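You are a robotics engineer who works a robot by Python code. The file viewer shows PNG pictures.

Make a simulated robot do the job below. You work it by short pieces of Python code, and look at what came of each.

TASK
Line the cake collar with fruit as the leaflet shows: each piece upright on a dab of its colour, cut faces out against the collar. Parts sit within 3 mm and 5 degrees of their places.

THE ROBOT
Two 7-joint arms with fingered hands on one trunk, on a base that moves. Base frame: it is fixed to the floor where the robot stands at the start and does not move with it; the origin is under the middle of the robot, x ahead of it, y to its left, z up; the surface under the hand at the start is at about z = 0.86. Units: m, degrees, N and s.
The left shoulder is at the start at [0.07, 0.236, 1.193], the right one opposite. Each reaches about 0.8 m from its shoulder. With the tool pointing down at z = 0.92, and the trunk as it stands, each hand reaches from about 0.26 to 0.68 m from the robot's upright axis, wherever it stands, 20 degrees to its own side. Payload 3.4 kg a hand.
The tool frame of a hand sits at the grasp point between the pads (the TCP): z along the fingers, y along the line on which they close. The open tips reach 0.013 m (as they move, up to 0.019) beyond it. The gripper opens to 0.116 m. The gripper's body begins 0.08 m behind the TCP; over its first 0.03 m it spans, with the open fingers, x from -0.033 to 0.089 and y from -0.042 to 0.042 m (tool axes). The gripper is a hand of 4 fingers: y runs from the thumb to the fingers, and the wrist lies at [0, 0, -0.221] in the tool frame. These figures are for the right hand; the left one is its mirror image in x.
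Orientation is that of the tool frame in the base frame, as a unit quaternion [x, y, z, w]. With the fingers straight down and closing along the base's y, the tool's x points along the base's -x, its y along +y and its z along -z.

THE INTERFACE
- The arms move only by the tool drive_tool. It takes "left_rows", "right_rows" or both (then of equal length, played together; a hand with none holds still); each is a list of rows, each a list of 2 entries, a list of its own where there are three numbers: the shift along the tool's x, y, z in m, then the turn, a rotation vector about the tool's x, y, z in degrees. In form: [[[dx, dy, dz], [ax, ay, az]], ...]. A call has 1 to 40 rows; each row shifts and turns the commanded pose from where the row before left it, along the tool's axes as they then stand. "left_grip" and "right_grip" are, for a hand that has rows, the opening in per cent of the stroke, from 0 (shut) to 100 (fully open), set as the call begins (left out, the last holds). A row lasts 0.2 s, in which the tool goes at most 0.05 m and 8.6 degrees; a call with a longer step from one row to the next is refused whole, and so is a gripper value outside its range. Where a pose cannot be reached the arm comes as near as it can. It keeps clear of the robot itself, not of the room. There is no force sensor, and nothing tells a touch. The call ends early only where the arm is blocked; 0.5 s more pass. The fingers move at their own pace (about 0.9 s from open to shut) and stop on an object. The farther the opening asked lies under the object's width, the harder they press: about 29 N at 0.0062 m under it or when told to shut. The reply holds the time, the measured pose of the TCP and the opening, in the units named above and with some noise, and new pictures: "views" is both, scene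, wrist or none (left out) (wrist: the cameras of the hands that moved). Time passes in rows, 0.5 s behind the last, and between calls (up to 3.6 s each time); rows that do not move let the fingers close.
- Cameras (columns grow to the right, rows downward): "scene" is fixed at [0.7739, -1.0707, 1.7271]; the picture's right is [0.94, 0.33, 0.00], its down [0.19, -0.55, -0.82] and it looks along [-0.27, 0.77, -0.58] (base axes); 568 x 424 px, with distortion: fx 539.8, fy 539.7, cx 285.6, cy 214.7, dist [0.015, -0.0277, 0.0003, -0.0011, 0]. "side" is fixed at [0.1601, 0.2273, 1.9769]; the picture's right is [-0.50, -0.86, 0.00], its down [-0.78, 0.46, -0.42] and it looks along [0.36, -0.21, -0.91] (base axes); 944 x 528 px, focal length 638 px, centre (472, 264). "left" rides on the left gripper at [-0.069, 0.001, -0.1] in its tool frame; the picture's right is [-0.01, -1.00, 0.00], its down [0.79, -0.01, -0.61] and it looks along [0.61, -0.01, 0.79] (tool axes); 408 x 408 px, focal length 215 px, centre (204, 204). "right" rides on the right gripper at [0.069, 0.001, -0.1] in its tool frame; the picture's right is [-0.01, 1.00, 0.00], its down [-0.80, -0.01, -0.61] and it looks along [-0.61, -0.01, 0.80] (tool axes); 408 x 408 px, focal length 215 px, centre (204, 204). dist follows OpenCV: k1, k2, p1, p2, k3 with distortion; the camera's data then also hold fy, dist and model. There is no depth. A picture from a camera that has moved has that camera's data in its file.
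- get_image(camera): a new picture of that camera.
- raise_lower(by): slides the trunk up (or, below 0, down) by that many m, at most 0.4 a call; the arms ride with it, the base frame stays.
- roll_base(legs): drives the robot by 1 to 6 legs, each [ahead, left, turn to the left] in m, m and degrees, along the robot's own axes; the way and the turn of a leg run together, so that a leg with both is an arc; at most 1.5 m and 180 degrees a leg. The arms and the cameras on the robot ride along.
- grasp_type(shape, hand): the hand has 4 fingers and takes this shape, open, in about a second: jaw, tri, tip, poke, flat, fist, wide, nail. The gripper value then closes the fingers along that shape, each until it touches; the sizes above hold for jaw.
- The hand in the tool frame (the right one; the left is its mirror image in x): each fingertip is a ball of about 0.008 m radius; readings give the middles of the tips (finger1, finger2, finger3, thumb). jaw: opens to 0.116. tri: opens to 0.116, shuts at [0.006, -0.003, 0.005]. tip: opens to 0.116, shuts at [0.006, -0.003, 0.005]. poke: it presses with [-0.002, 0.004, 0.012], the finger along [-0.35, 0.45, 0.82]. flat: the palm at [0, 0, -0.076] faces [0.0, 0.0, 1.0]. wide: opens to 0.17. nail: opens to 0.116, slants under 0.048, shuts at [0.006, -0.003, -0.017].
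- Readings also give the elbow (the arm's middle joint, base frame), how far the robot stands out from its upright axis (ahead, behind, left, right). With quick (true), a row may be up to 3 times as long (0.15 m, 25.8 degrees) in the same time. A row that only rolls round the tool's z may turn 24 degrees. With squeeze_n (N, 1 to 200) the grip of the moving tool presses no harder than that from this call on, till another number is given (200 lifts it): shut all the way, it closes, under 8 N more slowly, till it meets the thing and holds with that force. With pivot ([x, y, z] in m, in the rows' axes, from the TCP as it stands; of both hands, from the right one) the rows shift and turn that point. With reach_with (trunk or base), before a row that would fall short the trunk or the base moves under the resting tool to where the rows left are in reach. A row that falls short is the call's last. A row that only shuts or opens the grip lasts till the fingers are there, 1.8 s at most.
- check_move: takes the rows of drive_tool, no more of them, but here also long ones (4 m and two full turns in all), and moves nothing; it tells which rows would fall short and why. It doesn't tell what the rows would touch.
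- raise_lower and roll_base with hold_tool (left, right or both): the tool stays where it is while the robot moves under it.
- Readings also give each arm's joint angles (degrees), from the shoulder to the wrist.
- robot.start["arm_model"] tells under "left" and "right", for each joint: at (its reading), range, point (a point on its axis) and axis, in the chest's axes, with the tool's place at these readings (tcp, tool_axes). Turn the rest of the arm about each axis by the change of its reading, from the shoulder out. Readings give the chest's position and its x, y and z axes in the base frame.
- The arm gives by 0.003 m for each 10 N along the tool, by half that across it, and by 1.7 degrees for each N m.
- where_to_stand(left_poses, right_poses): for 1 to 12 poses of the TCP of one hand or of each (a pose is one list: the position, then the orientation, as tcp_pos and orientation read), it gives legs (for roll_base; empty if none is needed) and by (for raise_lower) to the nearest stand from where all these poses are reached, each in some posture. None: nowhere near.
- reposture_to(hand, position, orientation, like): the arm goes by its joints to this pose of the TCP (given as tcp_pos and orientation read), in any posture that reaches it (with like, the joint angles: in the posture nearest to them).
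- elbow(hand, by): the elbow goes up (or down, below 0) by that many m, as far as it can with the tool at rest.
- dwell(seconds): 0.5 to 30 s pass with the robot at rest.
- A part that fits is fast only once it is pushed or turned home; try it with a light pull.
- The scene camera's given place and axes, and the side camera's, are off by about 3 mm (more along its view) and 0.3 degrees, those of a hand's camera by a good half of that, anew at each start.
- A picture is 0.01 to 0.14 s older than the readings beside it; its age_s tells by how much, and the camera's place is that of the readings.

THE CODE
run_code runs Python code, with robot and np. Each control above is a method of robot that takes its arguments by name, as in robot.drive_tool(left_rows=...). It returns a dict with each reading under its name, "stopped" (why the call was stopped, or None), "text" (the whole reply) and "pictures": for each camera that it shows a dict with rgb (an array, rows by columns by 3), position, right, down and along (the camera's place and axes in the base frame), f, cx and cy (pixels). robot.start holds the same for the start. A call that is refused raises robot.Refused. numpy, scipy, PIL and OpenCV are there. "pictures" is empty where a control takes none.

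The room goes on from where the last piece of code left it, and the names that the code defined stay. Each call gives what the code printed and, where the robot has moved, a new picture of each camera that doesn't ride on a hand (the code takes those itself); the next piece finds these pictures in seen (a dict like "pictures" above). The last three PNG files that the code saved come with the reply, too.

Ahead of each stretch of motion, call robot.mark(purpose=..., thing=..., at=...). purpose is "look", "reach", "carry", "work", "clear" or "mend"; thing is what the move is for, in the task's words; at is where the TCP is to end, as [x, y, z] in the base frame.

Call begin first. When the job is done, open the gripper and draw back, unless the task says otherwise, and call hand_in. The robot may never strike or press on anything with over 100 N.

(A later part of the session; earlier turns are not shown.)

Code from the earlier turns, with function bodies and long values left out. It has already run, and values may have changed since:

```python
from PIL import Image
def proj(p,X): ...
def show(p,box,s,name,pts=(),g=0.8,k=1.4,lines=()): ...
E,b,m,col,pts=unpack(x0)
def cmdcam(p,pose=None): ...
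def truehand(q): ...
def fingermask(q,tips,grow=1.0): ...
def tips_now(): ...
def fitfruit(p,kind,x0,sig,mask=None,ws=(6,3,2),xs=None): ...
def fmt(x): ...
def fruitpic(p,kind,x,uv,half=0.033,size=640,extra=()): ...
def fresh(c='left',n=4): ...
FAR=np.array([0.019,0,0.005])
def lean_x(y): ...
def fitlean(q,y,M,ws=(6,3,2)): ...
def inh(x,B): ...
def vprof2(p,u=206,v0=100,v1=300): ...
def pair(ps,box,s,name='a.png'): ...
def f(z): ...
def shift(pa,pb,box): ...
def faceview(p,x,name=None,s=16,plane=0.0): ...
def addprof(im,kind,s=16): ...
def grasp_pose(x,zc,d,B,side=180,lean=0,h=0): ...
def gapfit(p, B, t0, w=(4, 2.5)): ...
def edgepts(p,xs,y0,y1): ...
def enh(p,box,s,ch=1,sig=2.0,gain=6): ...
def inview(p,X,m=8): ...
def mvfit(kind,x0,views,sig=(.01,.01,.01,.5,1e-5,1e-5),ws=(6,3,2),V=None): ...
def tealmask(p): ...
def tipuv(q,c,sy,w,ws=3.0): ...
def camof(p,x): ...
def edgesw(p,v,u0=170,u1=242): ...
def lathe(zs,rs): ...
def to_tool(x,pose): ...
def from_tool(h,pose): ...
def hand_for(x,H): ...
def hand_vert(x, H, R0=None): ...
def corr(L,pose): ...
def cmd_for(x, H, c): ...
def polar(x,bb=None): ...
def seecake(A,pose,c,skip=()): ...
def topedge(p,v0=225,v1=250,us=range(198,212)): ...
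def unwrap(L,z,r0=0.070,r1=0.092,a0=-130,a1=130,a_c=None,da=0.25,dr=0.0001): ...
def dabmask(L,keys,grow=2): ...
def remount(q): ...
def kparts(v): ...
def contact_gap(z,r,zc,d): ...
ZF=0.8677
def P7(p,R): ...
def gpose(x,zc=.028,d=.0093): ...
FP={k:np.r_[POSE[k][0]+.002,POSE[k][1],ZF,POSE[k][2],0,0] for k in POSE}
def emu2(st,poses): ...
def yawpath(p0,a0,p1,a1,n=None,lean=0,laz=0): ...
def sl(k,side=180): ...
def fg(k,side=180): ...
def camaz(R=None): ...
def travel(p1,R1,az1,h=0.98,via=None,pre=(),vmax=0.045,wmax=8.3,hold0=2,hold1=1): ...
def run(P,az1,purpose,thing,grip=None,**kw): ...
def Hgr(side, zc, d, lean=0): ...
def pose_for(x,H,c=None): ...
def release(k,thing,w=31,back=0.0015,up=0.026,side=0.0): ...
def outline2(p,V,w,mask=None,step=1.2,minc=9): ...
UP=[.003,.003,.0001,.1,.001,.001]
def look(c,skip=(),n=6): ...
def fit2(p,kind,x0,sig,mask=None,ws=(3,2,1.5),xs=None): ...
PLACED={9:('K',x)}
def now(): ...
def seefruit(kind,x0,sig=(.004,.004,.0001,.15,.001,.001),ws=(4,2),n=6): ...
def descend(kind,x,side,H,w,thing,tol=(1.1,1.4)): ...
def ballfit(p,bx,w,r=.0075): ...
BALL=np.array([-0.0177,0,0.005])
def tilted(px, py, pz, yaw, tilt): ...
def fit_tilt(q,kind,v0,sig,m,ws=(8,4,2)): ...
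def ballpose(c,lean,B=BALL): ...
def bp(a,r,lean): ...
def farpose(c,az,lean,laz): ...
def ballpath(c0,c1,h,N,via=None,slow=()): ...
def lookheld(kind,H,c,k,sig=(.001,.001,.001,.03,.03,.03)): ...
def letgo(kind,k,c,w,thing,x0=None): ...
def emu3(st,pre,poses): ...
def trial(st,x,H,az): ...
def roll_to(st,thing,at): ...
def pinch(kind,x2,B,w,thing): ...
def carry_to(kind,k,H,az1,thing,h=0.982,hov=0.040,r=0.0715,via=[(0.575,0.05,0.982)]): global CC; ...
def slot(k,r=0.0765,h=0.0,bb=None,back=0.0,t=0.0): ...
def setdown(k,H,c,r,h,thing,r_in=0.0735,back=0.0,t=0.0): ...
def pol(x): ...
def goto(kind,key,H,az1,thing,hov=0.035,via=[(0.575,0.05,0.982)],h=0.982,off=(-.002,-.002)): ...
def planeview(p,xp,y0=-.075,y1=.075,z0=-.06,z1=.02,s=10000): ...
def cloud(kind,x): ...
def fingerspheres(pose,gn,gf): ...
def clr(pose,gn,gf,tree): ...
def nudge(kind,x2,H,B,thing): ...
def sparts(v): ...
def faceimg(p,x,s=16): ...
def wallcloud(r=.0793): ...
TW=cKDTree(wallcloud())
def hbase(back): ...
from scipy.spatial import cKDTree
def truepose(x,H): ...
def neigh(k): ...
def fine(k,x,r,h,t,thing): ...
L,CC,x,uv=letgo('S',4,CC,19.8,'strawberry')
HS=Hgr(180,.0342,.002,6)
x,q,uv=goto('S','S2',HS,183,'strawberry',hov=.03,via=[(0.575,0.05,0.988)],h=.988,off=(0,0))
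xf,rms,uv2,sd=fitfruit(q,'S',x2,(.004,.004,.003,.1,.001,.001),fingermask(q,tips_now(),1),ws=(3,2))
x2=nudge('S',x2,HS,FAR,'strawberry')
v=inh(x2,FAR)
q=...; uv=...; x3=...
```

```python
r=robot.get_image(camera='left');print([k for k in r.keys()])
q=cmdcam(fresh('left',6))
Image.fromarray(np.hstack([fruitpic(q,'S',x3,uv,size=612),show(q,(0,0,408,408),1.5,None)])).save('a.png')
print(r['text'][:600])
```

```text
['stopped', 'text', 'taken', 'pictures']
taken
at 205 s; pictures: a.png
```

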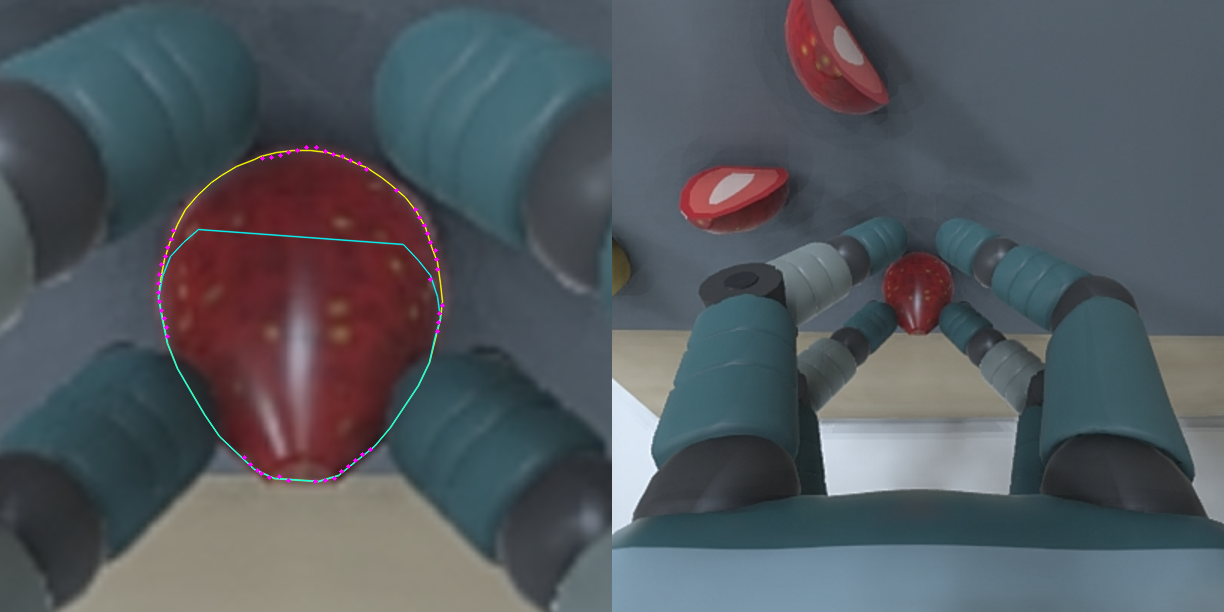

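```python
xg=x3.copy();xg[3]=np.radians(3.6);H1=to_tool(xg,now());print(H1[0])
p2,R2=pose_for(slot(5,.0765,.0013,back=6),H1,CC)
L,x0,x,uv,ob=carry_to('S',5,H1,245,'strawberry',h=.988,hov=.046,via=[(0.575,0.05,0.988)])
print(np.array(tips_now())[:,1]*1000)
Image.fromarray(np.hstack([fruitpic(L,'S',x,uv,size=612),show(L,(0,0,408,408),1.5,None)])).save('a.png')
```

```text
[0.0173 0.0004 0.0393]
t 210.9 stop None p [0.4787 0.4791 0.9691] camaz -114.39 z [ 0.0556  0.0833 -0.995 ] w 0.0153 q [101.6, 113.8, -88.3, 36.4, -103.5, 87.7, 105.8] base [0.065, -0.2343, -28.1] chest [0.0691, -0.2343, 1.1948]
   err mm [0.7 0.2 0.3] deg [ 0.16 -0.33  0.06]
corr [-1.5 -1.8  2.6] [ 0.21 -0.43  0.1 ] rms 0.21 11
o5 r 71.2 t -0.3 h 45.8 dyaw 0.1 tilt out -0.4 side 0.3 -> o5 r 73.4 t -0.3 h 45.8 dyaw -0.1 tilt out -2.4 side 1.3 0.2 88
[ 12.5  15.9 -14.4 -12.6]
at 211 s; pictures: scene, side, a.png
```

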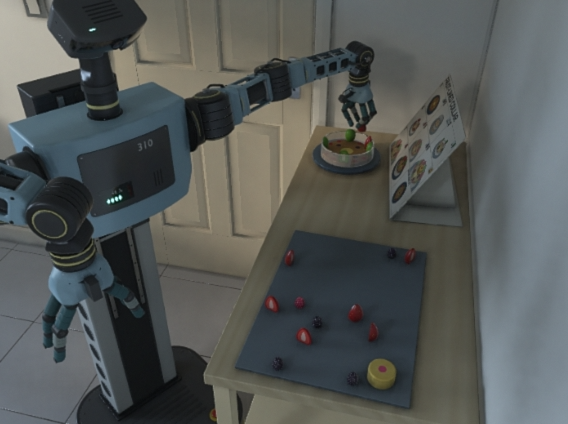

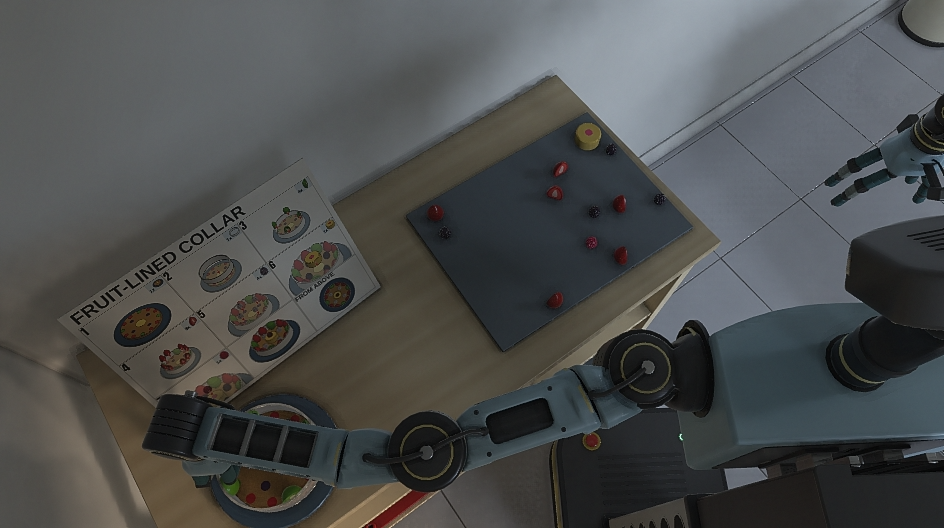

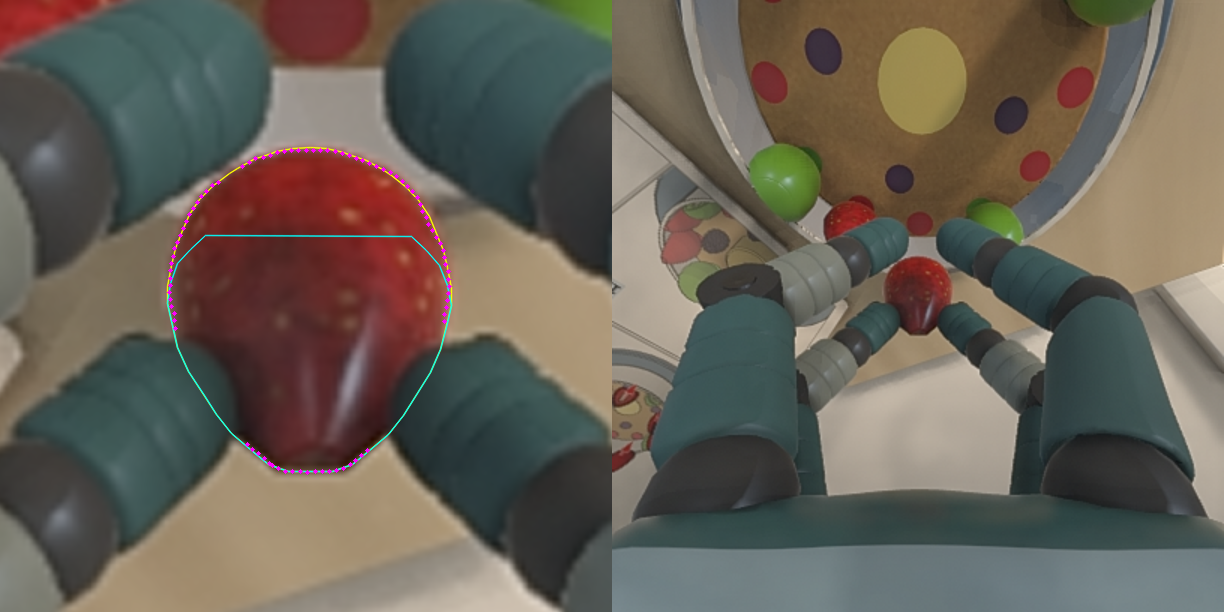

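```python
H1=to_tool(x,truehand(L));print(H1[0])
def clrs(k,H,r,back,t=0,g=(9,14.3),w=19.8):
    xs=slot(k,r,hbase(back),back=back,t=t);ps=pose_for(xs,H)
    print('wall',clr(ps,*g,TW),clr(ps,w,w,TW),'nb',clr(ps,*g,neigh(k)),clr(ps,w,w,neigh(k)))
clrs(5,H1,.0768,5.5,-.0003)
setdown(5,H1,CC,.0761,hbase(5.5)-.0002,'strawberry',back=5.5,t=-.0003)
L,CC,x,uv=lookheld('S',H1,CC,5)
print(np.array(tips_now())[:,1]*1000)
Image.fromarray(np.hstack([fruitpic(L,'S',x,uv,size=612),show(L,(0,0,408,408),1.5,None)])).save('a.png')
```

```text
[0.0195 0.0004 0.0395]
wall [34.4 34.7  1.2  1.4] [31.9 32.3  0.8  1. ] nb [21.3 17.9  5.6  3.2] [18.4 15.   3.3  0.6]
t 214.8 stop None p [0.4783 0.4801 0.9224] camaz -114.60 z [ 0.0578  0.1461 -0.9876] w 0.0153 q [106.7, 118.2, -100.0, 43.9, -102.5, 79.3, 110.5] base [0.065, -0.2343, -28.1] chest [0.0692, -0.2343, 1.1948]
   err mm [-0.6  1.  -0.1] deg [ 0.25  0.13 -0.09]
corr [-0.91 -1.69  3.21] [ 0.22 -0.13 -0.03] rms 0.18 8
o5 r 76.3 t -0.7 h 1.5 dyaw -0.1 tilt out -5.7 side 0.0 -> o5 r 75.9 t -0.7 h 1.4 dyaw -0.2 tilt out -4.8 side 0.1 0.2
[ 12.5  14.8 -14.4 -12.6]
at 215 s; pictures: scene, side, a.png
```

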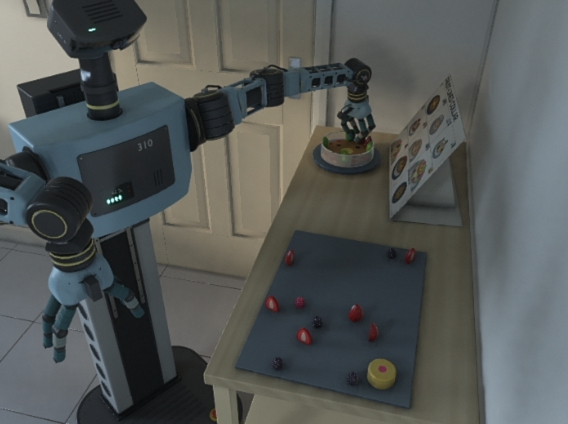

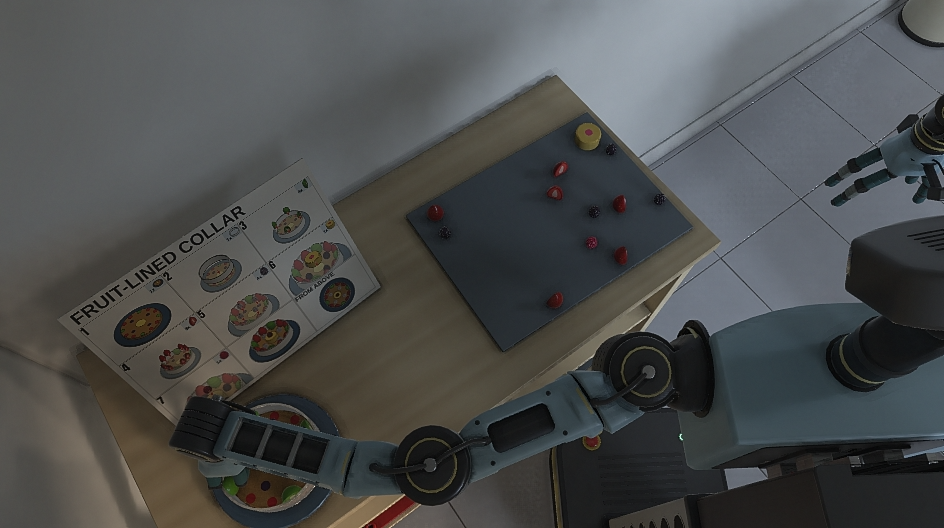

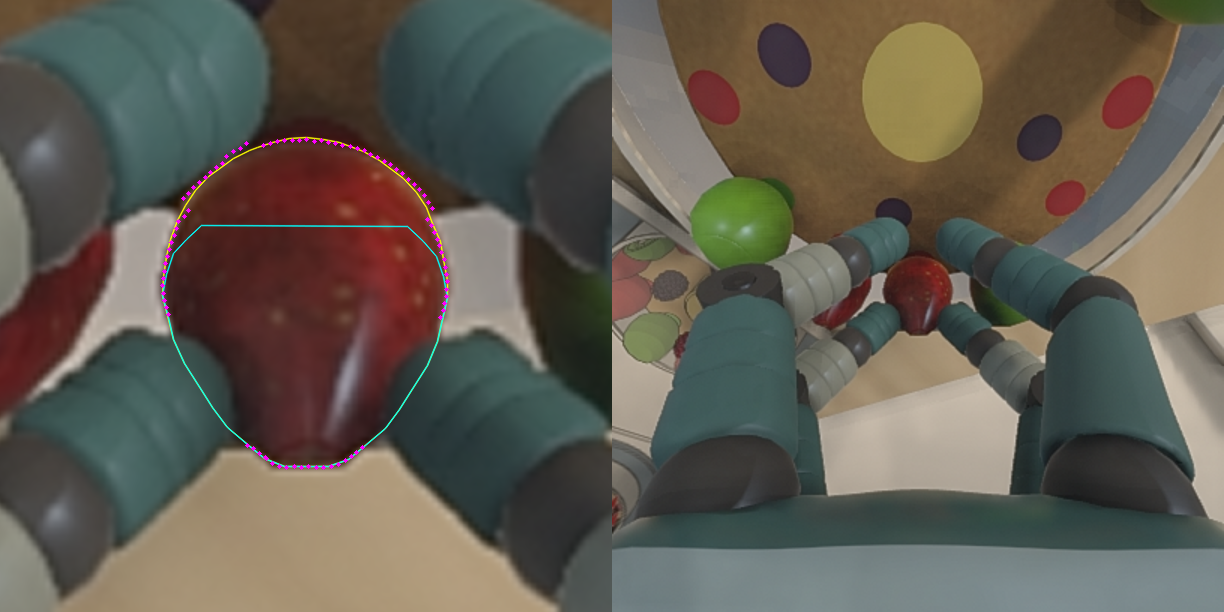

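```python
L,CC,x,uv=letgo('S',5,CC,19.5,'strawberry')
Image.fromarray(np.hstack([fruitpic(L,'S',x,uv,size=612),show(L,(0,0,408,408),1.5,None)])).save('a.png')
# plan S0
for kk in FP: print(kk,fmt(FP[kk]))
print({k:np.round(v,4) for k,v in pts.items()})
```

```text
t 216.1 stop None p [0.4781 0.48   0.9224] camaz -114.60 z [ 0.0578  0.1461 -0.9876] w 0.0185 q [106.7, 118.2, -100.0, 43.9, -102.4, 79.3, 110.5] base [0.065, -0.2343, -28.1] chest [0.0691, -0.2343, 1.1948]
   err mm [-0.8  0.9 -0.1] deg [ 0.25  0.13 -0.09]
corr [-0.99 -1.62  3.01] [ 0.15 -0.05 -0.01] rms 0.17 8
upright o5 r 76.4 t -0.7 h 0.0 dyaw 1.8 tilt out 0.0 side -0.0 0.2
free    o5 r 76.1 t -0.8 h -0.0 dyaw 3.0 tilt out 1.1 side 0.3 0.2
S0 [732.4 -26.7 867.7] yaw 337.1 tilt [0. 0.]
K0 [730.  -86.5 867.7] yaw 189.9 tilt [0. 0.]
S1 [ 738.8 -142.1  867.7] yaw 355.0 tilt [0. 0.]
S2 [ 733.8 -225.8  867.7] yaw 3.0 tilt [0. 0.]
K1 [ 748.5 -278.2  867.7] yaw 236.6 tilt [0. 0.]
S3 [ 687.7 -293.8  867.7] yaw 183.2 tilt [0. 0.]
S4 [ 647.  -251.3  867.7] yaw 128.9 tilt [0. 0.]
K2 [ 606.  -421.1  867.7] yaw 229.2 tilt [0. 0.]
S5 [ 563.2 -353.4  867.7] yaw 261.3 tilt [0. 0.]
K3 [ 556.4 -256.2  867.7] yaw 169.5 tilt [0. 0.]
S6 [ 461.3 -126.8  867.7] yaw 358.0 tilt [0. 0.]
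S7 [ 469.2 -289.1  867.7] yaw 257.4 tilt [0. 0.]
{'pink': array([ 0.7279, -0.3885,  0.8978]), 'rasp': array([ 0.5211, -0.2554,  0.8794]), 'B1': array([ 0.5744, -0.2987,  0.8793]), 'B2': array([ 0.6786, -0.4138,  0.8793]), 'B0': array([ 0.6831, -0.0208,  0.8793]), 'B3': array([ 0.5317, -0.4265,  0.8789])}
at 216 s; pictures: scene, side, a.png
```

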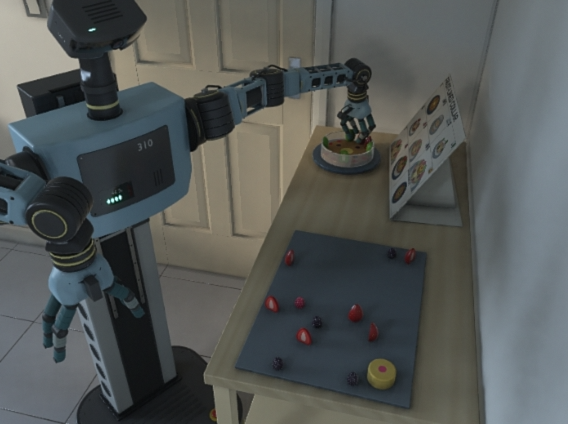

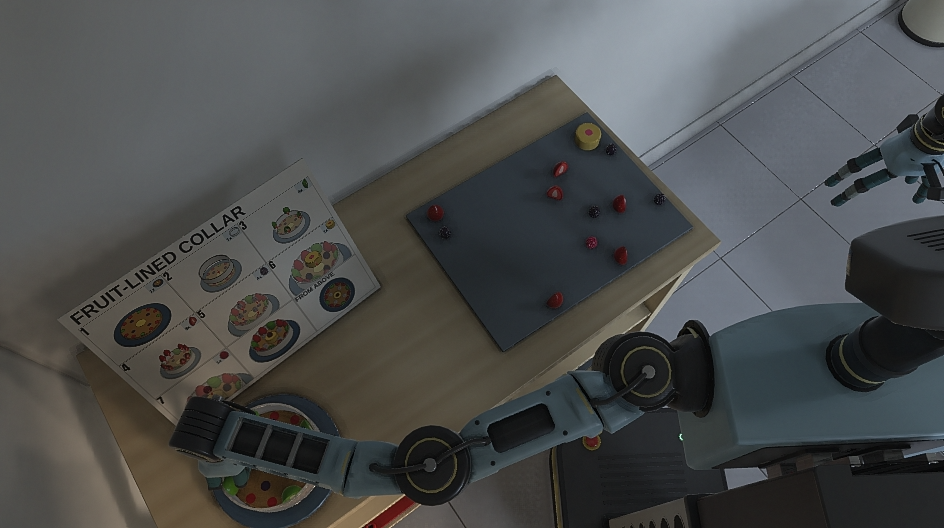

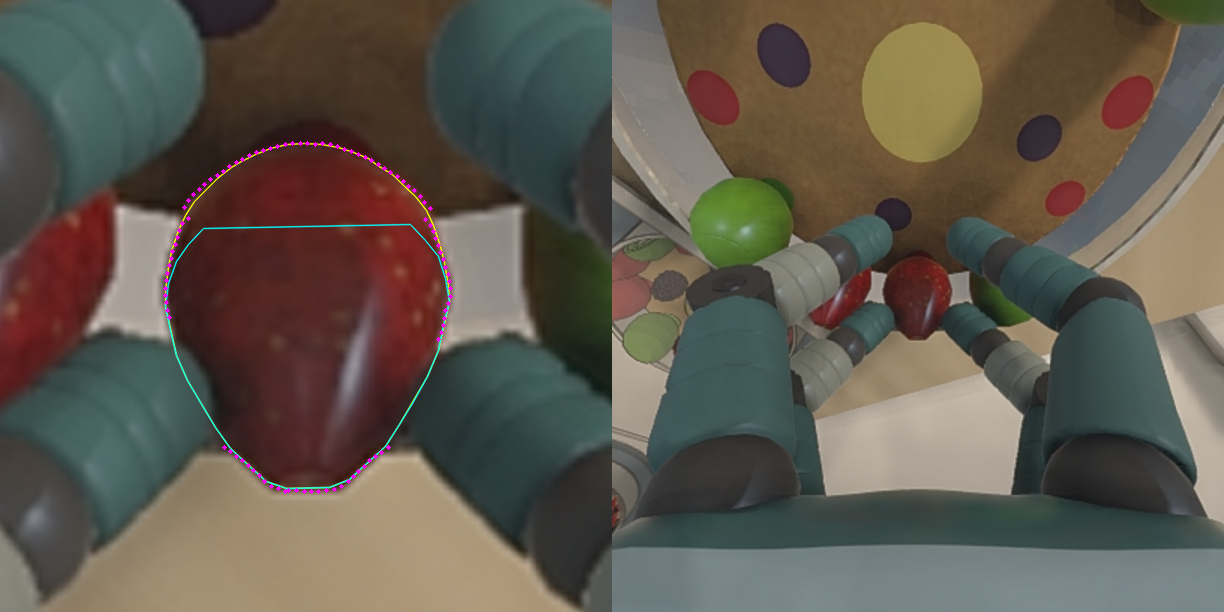

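```python
def ell(c,a=11.,h=30.):
    th,ph=np.meshgrid(np.linspace(0,np.pi,40),np.linspace(0,2*np.pi,60))
    return np.c_[c[0]+a*1e-3*(np.sin(th)*np.cos(ph)).ravel(),c[1]+a*1e-3*(np.sin(th)*np.sin(ph)).ravel(),ZF+h/2e3*(1+np.cos(th).ravel())]
LEFT=['S0','S3','S4','S5','S6','S7'];BER=['B0','B1','B2','B3','rasp']
def mattree(ex):
    return cKDTree(np.concatenate([cloud('S',FP[k]) for k in LEFT if k!=ex]+[ell(pts[k]) for k in BER if k!=ex]))
for lean in (0,-5,-8,-10,-15):
    H=Hgr(180,.0342,.002,lean);ps=pose_for(FP['S0'],H);T=mattree('S0')
    print(lean,clr(ps,26,26,T),clr(ps,8,16,T),clr(ps,4,14,T),end=' ');clrs(2,H,.0768,5.5,-.0003)
for key,side,k in (('S5',180,1),('S7',180,11),('S3',180,10),('S4',180,8),('S6',0,7)):
    for lean in (0,-6):
        H=Hgr(side,.0342,.002,lean);ps=pose_for(FP[key],H);T=mattree(key)
        print(key,lean,clr(ps,26,26,T),clr(ps,8,16,T))
```

```text
0 [ 1.  21.2 30.8 41.5] [-0.5 13.4 30.4 38.7] [-0.2 11.8 30.3 38.2] wall [34.2 34.5  0.8  0.9] [31.8 32.1  0.3  0.4] nb [24.9 19.  32.3  3.6] [20.9 16.  32.4  1. ]
-5 [ 3.5 22.6 30.8 41.5] [ 2.2 15.1 30.4 38.7] [ 2.1 13.6 30.3 38.2] wall [34.7 34.9  0.8  0.9] [32.3 32.6  0.3  0.4] nb [26.6 19.8 32.3  3.5] [22.7 16.9 33.   0.9]
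-8 [ 5.2 23.5 30.8 41.5] [ 3.7 16.2 30.4 38.7] [ 3.6 14.8 30.3 38.2] wall [34.9 35.2  0.8  0.9] [32.6 32.9  0.3  0.4] nb [27.7 20.4 32.3  3.5] [23.6 17.4 33.3  0.8]
-10 [ 6.4 24.2 30.8 41.5] [ 4.8 17.1 30.4 38.7] [ 4.7 15.6 30.3 38.2] wall [35.1 35.3  0.8  0.9] [32.8 33.1  0.3  0.4] nb [28.5 20.7 32.3  3.5] [24.2 17.8 33.5  0.8]
-15 [ 9.3 26.  30.8 41.5] [ 7.6 19.2 30.4 38.7] [ 7.5 17.8 30.3 38.2] wall [35.5 35.7  0.8  0.9] [33.3 33.6  0.3  0.4] nb [30.2 21.7 32.3  3.4] [25.7 18.8 33.9  0.7]
S5 0 [15.2 11.4 42.7 40.8] [ 9.4  6.7 41.  39.4]
S5 -6 [17.2 13.6 42.7 40.8] [11.7  9.3 41.  39.4]
S7 0 [48.4  9.2 60.4 32.2] [39.7 17.3 56.4 34.6]
S7 -6 [49.4 10.9 60.4 32.2] [41.  18.7 56.4 34.6]
S3 0 [59.6 79.7 27.  56.2] [62.6 74.3 29.6 52.1]
S3 -6 [60.3 80.4 27.  56.2] [63.  75.  29.4 52.1]
S4 0 [ 7.6 25.  39.7 46.6] [ 4.4 17.7 39.1 47.2]
S4 -6 [ 9.4 25.1 39.7 46.2] [ 6.1 17.8 39.1 47.2]
S6 0 [144.   99.2 162.1 116.3] [135.9 104.7 158.  119.9]
S6 -6 [144.   97.  162.4 116.2] [135.9 102.5 158.4 119.8]
at 216 s; pictures: none, as the robot has not moved
```

```python
S=seen['side']
def hit(p,u,z):
    d=p['along']+p['right']*(u[0]-p['cx'])/p['f']+p['down']*(u[1]-p['cy'])/p['f'];return p['position']+d*(z-p['position'][2])/d[2]
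S={k:np.array(v) if k in('position','right','down','along') else v for k,v in S.items()}
for u in ((555,75),(400,168),(719,243),(382,286),(188,433)): print(u,hit(S,u,0.865).round(3))
H=Hgr(180,.0342,.002,-8);ps=pose_for(FP['S0'],H);print(ps[0],ps[0]-.221*ps[1][:,2])
```

```text
(555, 75) [ 0.916 -0.429  0.865]
(400, 168) [ 0.872 -0.016  0.865]
(719, 243) [ 0.404 -0.473  0.865]
(382, 286) [0.654 0.136 0.865]
(188, 433) [0.577 0.547 0.865]
[ 0.7139 -0.0189  0.9095] [ 0.7422 -0.0309  1.1283]
at 216 s; pictures: none, as the robot has not moved
```

```python
HS=Hgr(180,.0342,.002,-8)
x,q,uv=goto('S','S0',HS,157,'strawberry',hov=.03,via=[(0.60,0.05,0.988)],h=.988,off=(0.001,0.001))
qS0h=q
Image.fromarray(np.hstack([fruitpic(q,'S',x,uv,size=612),show(q,(0,0,408,408),1.5,None)])).save('a.png')
```

```text
t 220.3 stop None p [ 0.7169 -0.0164  0.9389] camaz 157.11 z [-0.1274  0.0543 -0.9904] w 0.0191 q [93.6, 68.9, -101.1, 71.1, -85.4, 90.9, 96.9] base [0.0649, -0.2343, -28.1] chest [0.0717, -0.2358, 1.1926]
   err mm [ 2.   1.5 -0.6] deg [ 0.01 -0.05  0.01]
[733.4 -25.7 867.7] yaw 337.1 tilt [0. 0.] -> [732.4 -27.4 867.7] yaw 334.9 tilt [-0. -0.] rms 0.25 73
at 220 s; pictures: scene, side, a.png
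```

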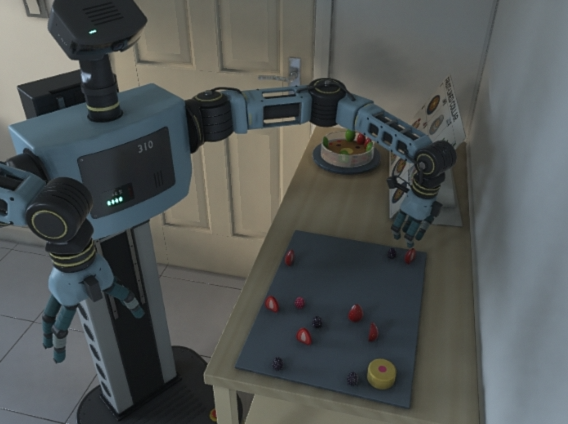

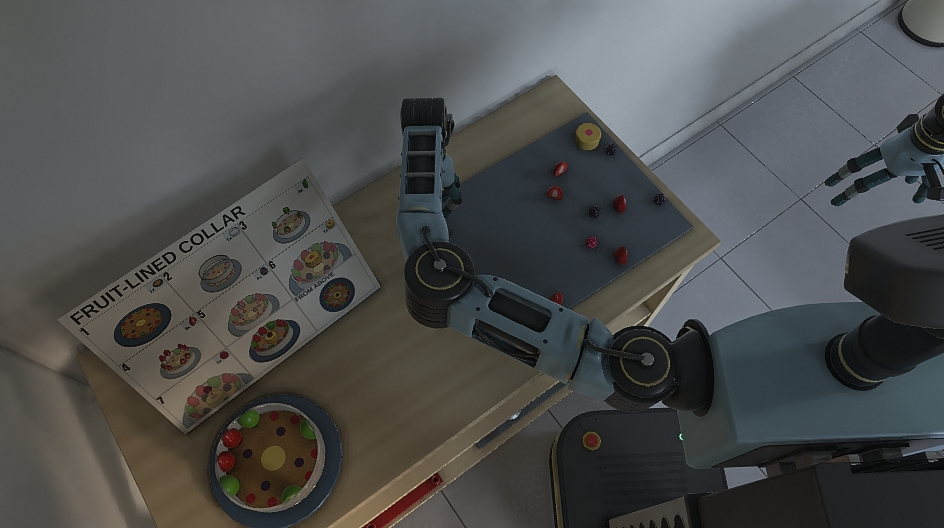

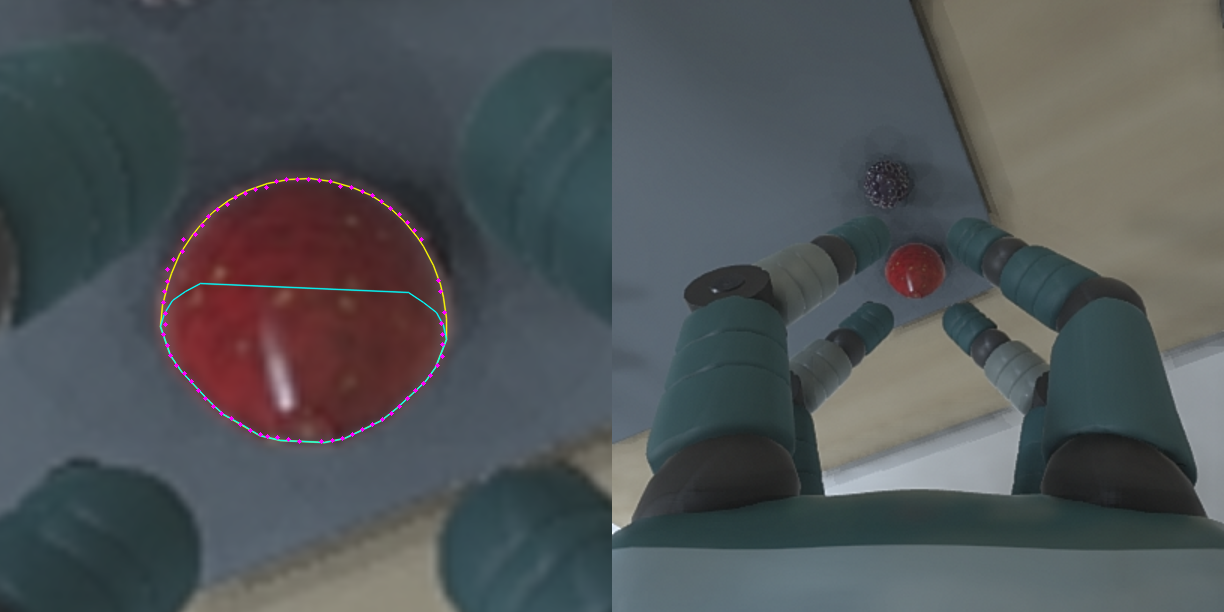

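```python
def grab(kind,x,side,H,thing,wo=26,wc=9.0,yaw=None,dwin=(-2.8,-1.0),lat=1.0):
    B=FAR if side==180 else BALL
    x=x.copy()
    if yaw is not None: x[3]=np.radians(yaw)
    x2,e,(q,uv)=descend(kind,x,side,H,wo,thing)
    yf=np.degrees(x2[3]);x2[3]=x[3];v=inh(x2,B)
    if not(dwin[0]<=v[0]<=dwin[1] and abs(v[1])<=lat):
        x2=nudge(kind,x2,H,B,thing);yf=(yf+np.degrees(x2[3]))/2;x2[3]=x[3];v=inh(x2,B)
    print('yaw fit %.1f used %.1f'%(yf,np.degrees(x[3])))
    if dwin[0]-.2<=v[0]<=dwin[1]+.2 and abs(v[1])<=lat+.3:
        x3,ok,(q,uv)=pinch(kind,x2,B,wc,thing);print('ok',ok)
    else: x3=x2;print('NOT PINCHED')
    Image.fromarray(np.hstack([fruitpic(q,kind,x3,uv,size=612),show(q,(0,0,408,408),1.5,None)])).save('a.png')
    return x2,x3,q
x2,x3,q=grab('S',x,180,HS,'strawberry',yaw=335.8)
```

```text
t 221.4 stop None p [ 0.7152 -0.0189  0.9094] camaz 156.05 z [-0.1269  0.0555 -0.9904] w 0.0257 q [90.0, 67.8, -101.8, 70.1, -85.2, 86.8, 95.8] base [0.065, -0.2343, -28.1] chest [0.0718, -0.2358, 1.1926]
   err mm [ 1.1  0.2 -0.1] deg [-0.06 -0.01  0.25]
ball in fruit [-1.2 -0.7 34.2] err [-0.8  0.6 -0. ] dyaw -1.2 rms 0.25
yaw fit 334.6 used 335.8
t 226.6 stop None p [ 0.715  -0.0189  0.9094] camaz 156.05 z [-0.1269  0.0555 -0.9904] w 0.0159 q [90.0, 67.9, -101.7, 70.3, -85.2, 86.7, 95.9] base [0.065, -0.2343, -28.1] chest [0.0717, -0.2358, 1.1926]
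   err mm [ 0.9  0.2 -0.1] deg [-0.06 -0.01  0.25]
pinched [-1.2 -0.6 34.2] -> [-1.7 -0.1 34.2] rot [-0.  -0.4 -4.6] rms 0.29 n 50 gaps near 7.8 far 16.7
ok True
at 227 s; pictures: scene, side, a.png
```

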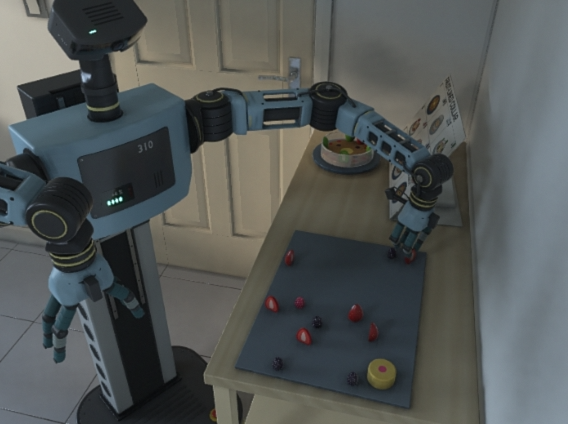

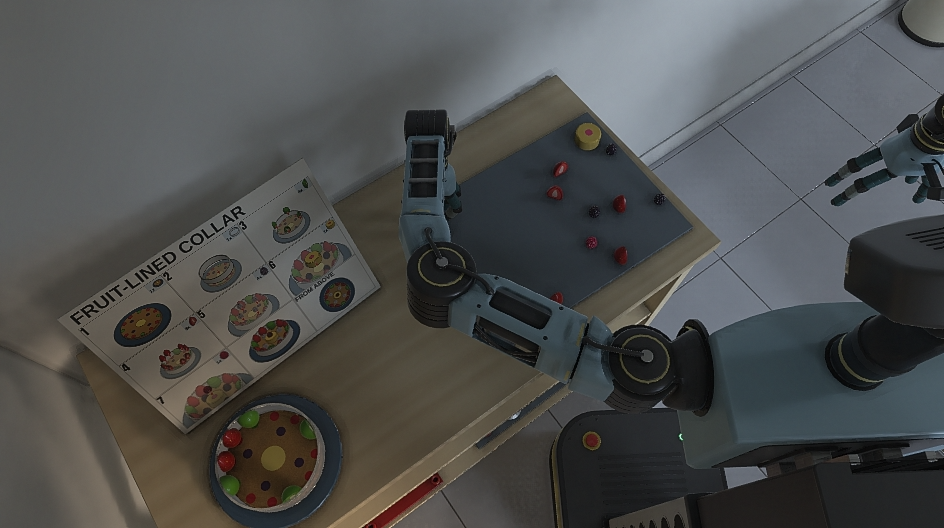

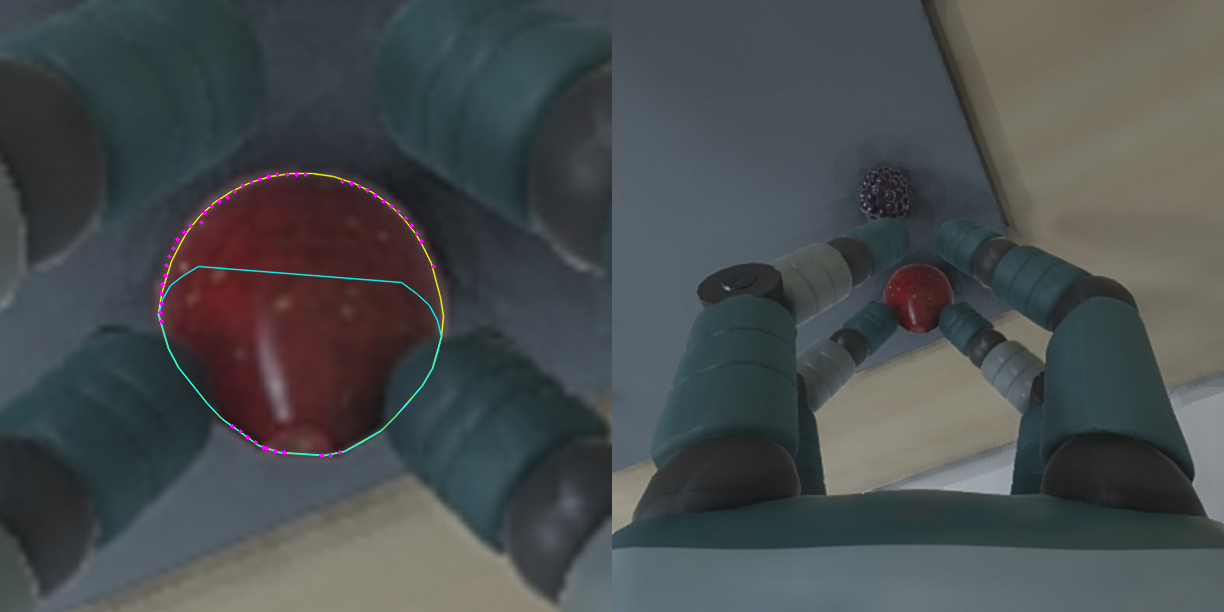

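```python
def carry_s(k,x3,yaw,az,via=[(0.575,0.05,0.988)]):
    global H1,L,x
    xg=x3.copy();xg[3]=np.radians(yaw);xg[4:]=0;H0=to_tool(xg,now());print((H0[0]*1000).round(1))
    L,x0,x,uv,ob=carry_to('S',k,H0,az,'strawberry',h=.988,hov=.046,via=via)
    print(np.array(tips_now())[:,1]*1000)
    H1=to_tool(x,truehand(L));print((H1[0]*1000).round(1))
    Image.fromarray(np.hstack([fruitpic(L,'S',x,uv,size=612),show(L,(0,0,408,408),1.5,None)])).save('a.png')
    return H0
H0=carry_s(2,x3,335.2,155,via=[(0.59,0.09,0.988)])
```

```text
[25.6  0.1 38.6]
t 232.8 stop None p [0.5044 0.4113 0.9736] camaz 156.05 z [-0.1284  0.0578 -0.99  ] w 0.0159 q [89.8, 113.4, -89.0, 52.9, -97.2, 95.0, 33.1] base [0.065, -0.2343, -28.1] chest [0.0706, -0.2349, 1.1884]
   err mm [ 0.2 -0.1  0.6] deg [ 0.08  0.08 -0.01]
corr [-1.4 -1.   2.5] [ 0.1  -0.09 -0.13] rms 0.25 11
o2 r 70.9 t 0.3 h 45.5 dyaw -0.1 tilt out -0.0 side -0.1 -> o2 r 71.7 t 0.3 h 45.4 dyaw -0.9 tilt out -1.7 side 0.7 0.39 84
[ 10.9  17.  -15.7 -12.9]
[26.3  0.1 38.6]
at 233 s; pictures: scene, side, a.png
```

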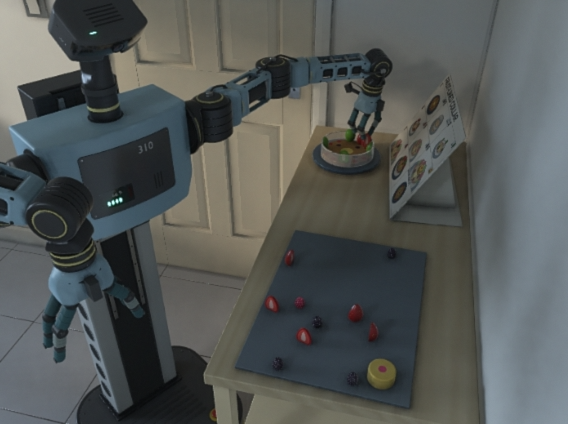

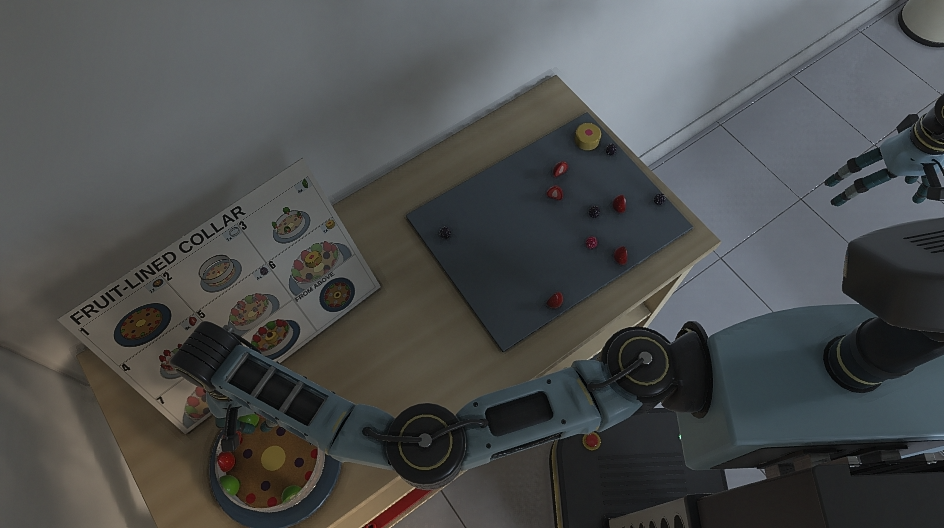

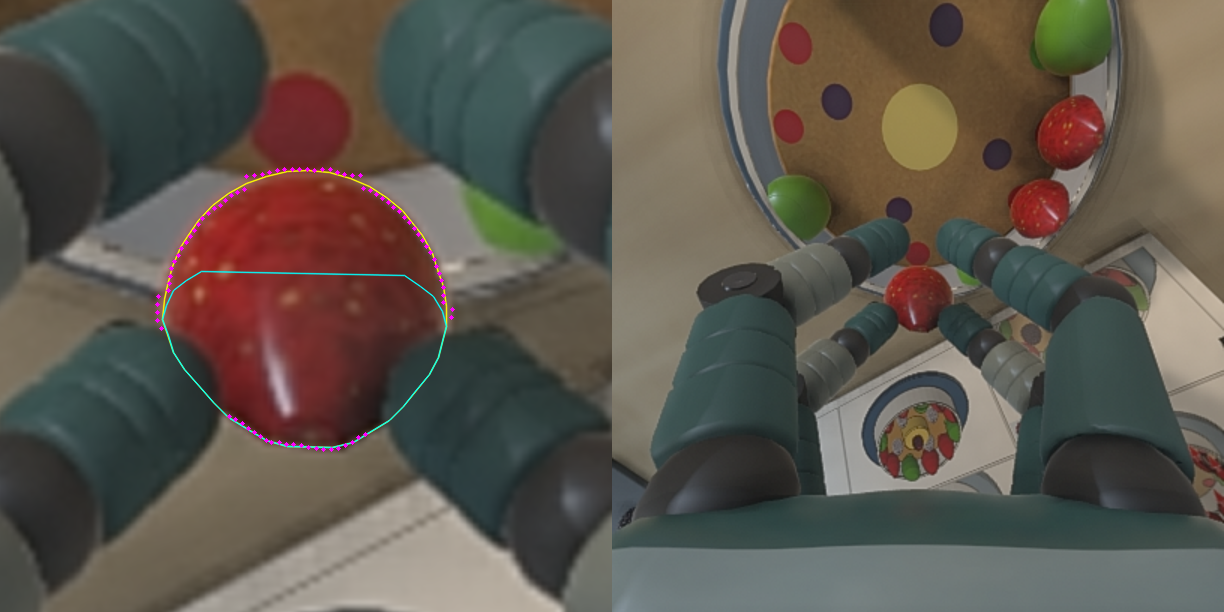

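```python
def recheck(L,ks):
    m=fingermask(L,tips_now(),1)
    for k in ks:
        kind,xp=PLACED[k];u=proj(L,xp[:3]+[0,0,.02])[0]
        if min(u)<15 or u[0]>393 or u[1]>320: continue
        xx,rms,uv=fit2(L,kind,xp,UP,m,ws=(2.5,1.5));print('  check',kind,polar(xx),'rms %.2f n %d'%(rms,len(uv)))
recheck(L,[0,4,5,6])
def place_s(k,t,r=.0764,back=5.5):
    global L,CC,x
    clrs(k,H1,r+.0004,back,t)
    setdown(k,H1,CC,r,hbase(back)-.0002,'strawberry',back=back,t=t)
    L,CC,x,uv=lookheld('S',H1,CC,k)
    print(np.array(tips_now())[:,1]*1000)
    Image.fromarray(np.hstack([fruitpic(L,'S',x,uv,size=612),show(L,(0,0,408,408),1.5,None)])).save('a.png')
place_s(2,-.0005)
```

```text
check K o0 r 75.7 t 0.2 h 0.1 dyaw 1.2 tilt out 0.0 side 0.0 rms 0.28 n 85
  check S o4 r 78.0 t 0.9 h 0.0 dyaw -0.7 tilt out 0.0 side -0.0 rms 0.32 n 88
  check S o5 r 76.3 t -0.6 h 0.0 dyaw -0.2 tilt out 0.0 side 0.0 rms 0.37 n 118
  check K o6 r 77.2 t 0.6 h 0.1 dyaw 7.3 tilt out 0.0 side -0.0 rms 0.16 n 99
wall [33.8 35.9  0.2  1.2] [31.3 34.  -0.3  0.8] nb [26.9 21.7 33.   4.1] [22.6 18.7 33.5  1.4]
t 236.6 stop None p [0.506  0.4089 0.9298] camaz 157.06 z [-0.0622  0.0453 -0.997 ] w 0.0158 q [93.7, 116.1, -98.7, 55.7, -92.4, 86.2, 35.0] base [0.065, -0.2343, -28.1] chest [0.0705, -0.2349, 1.1885]
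   err mm [ 0.7 -0.1  2.7] deg [0.37 0.02 0.01]
corr [-1.13 -1.12  4.83] [ 0.15 -0.07 -0.01] rms 0.23 9
o2 r 76.6 t -0.4 h 3.3 dyaw 0.1 tilt out -5.5 side -0.2 -> o2 r 76.0 t -0.3 h 3.3 dyaw -0.1 tilt out -3.7 side -0.0 0.19
[ 10.9  17.  -15.7 -12.9]
at 237 s; pictures: scene, side, a.png
```

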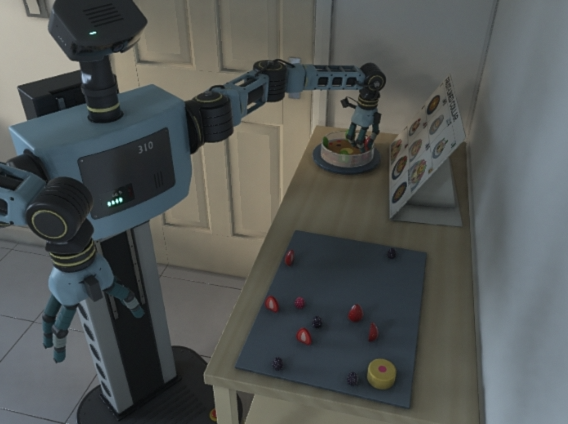

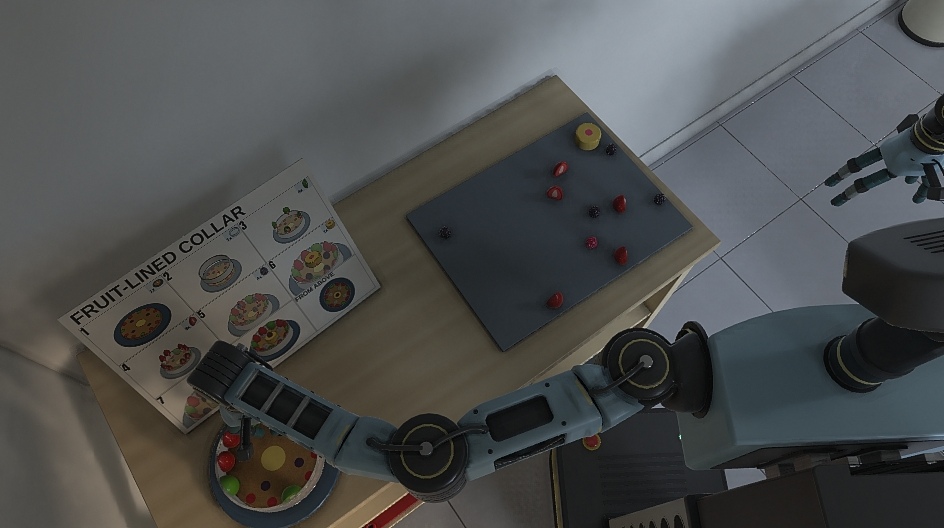

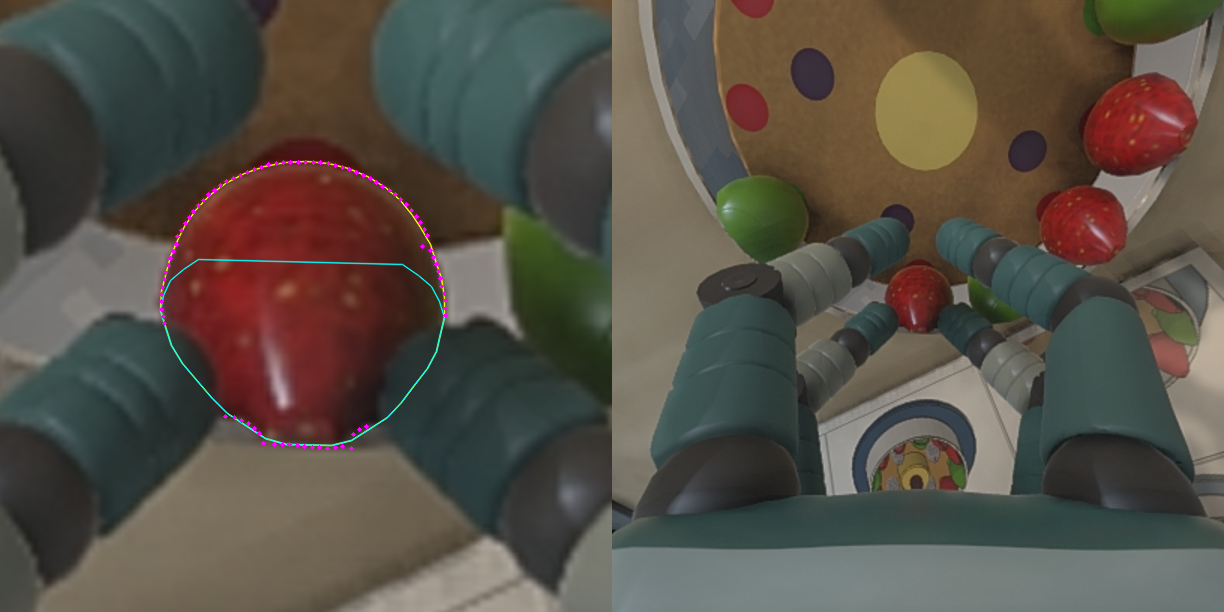

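```python
x0=from_tool(H1,truehand(L))
fine(2,x0,.0765,hbase(5.5)-.0001,-.0005,'strawberry')
L,CC,x,uv=lookheld('S',H1,CC,2)
print(np.array(tips_now())[:,1]*1000)
Image.fromarray(np.hstack([fruitpic(L,'S',x,uv,size=612),show(L,(0,0,408,408),1.5,None)])).save('a.png')
```

```text
fine [-0.2 -0.  -2.2]
corr [-1.43 -1.25  4.79] [ 0.19 -0.06 -0.  ] rms 0.26 9
o2 r 76.3 t -0.7 h 1.0 dyaw 0.1 tilt out -5.5 side -0.2 -> o2 r 75.7 t -0.5 h 1.3 dyaw 0.1 tilt out -4.2 side 0.0 0.11
[ 10.9  17.  -15.7 -12.9]
at 240 s; pictures: scene, side, a.png
```

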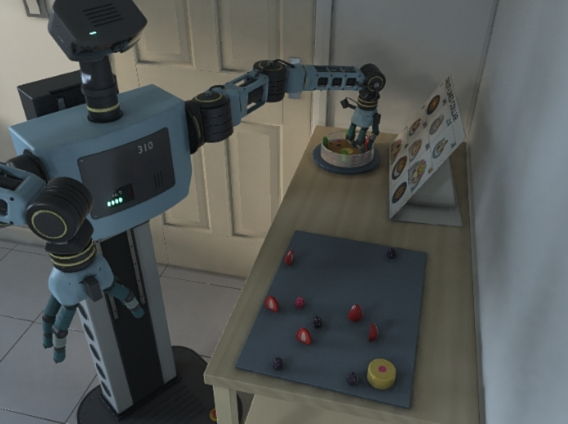

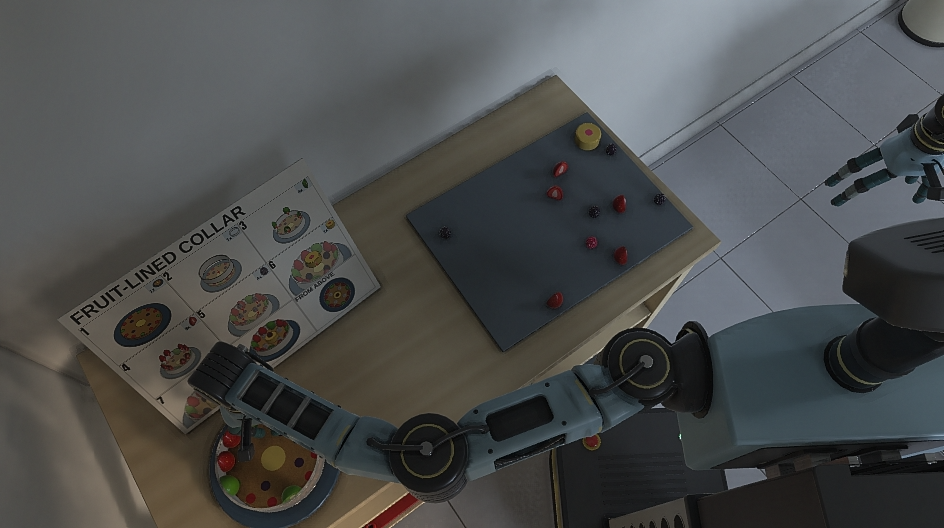

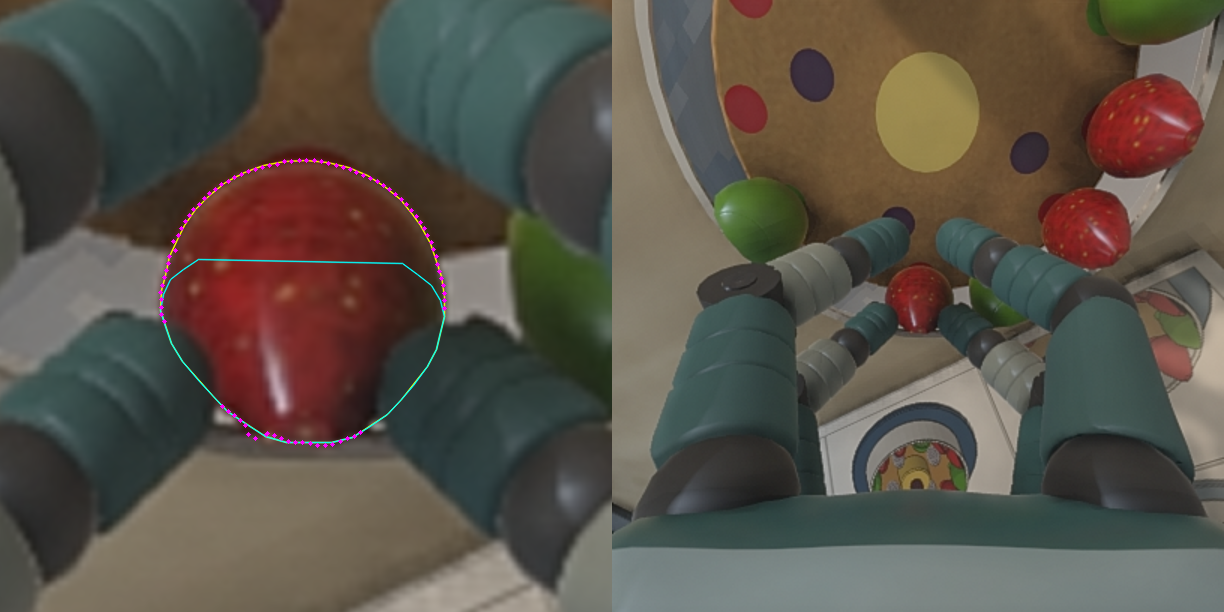

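```python
def rel_s(k,w=19.8):
    global L,CC,x
    L,CC,x,uv=letgo('S',k,CC,w,'strawberry')
    recheck(L,[j for j in PLACED if j!=k and isinstance(j,(int,np.integer))])
    Image.fromarray(np.hstack([fruitpic(L,'S',x,uv,size=612),show(L,(0,0,408,408),1.5,None)])).save('a.png')
rel_s(2)
```

```text
t 240.6 stop None p [0.5064 0.4089 0.9274] camaz 157.06 z [-0.0622  0.0453 -0.997 ] w 0.0185 q [93.9, 116.1, -99.4, 55.6, -92.2, 85.7, 35.0] base [0.065, -0.2343, -28.1] chest [0.0705, -0.2348, 1.1885]
   err mm [ 1.2 -0.1  2.5] deg [0.37 0.02 0.01]
corr [-1.58 -0.83  3.94] [ 0.18 -0.03  0.01] rms 0.25 9
upright o2 r 76.6 t -0.1 h 0.0 dyaw 2.0 tilt out 0.0 side -0.0 0.31
free    o2 r 76.0 t -0.3 h 0.1 dyaw 0.7 tilt out 1.8 side 0.9 0.19
  check K o0 r 75.6 t 0.3 h 0.1 dyaw 4.0 tilt out 0.0 side 0.0 rms 0.16 n 104
  check K o3 r 78.6 t -0.1 h 0.0 dyaw 0.3 tilt out 0.0 side -0.0 rms 0.15 n 20
  check S o4 r 78.1 t 1.0 h 0.0 dyaw -4.3 tilt out 0.0 side 0.0 rms 0.22 n 94
  check S o5 r 76.2 t -0.7 h 0.1 dyaw -3.6 tilt out 0.0 side 0.0 rms 0.29 n 164
at 241 s; pictures: scene, side, a.png
```

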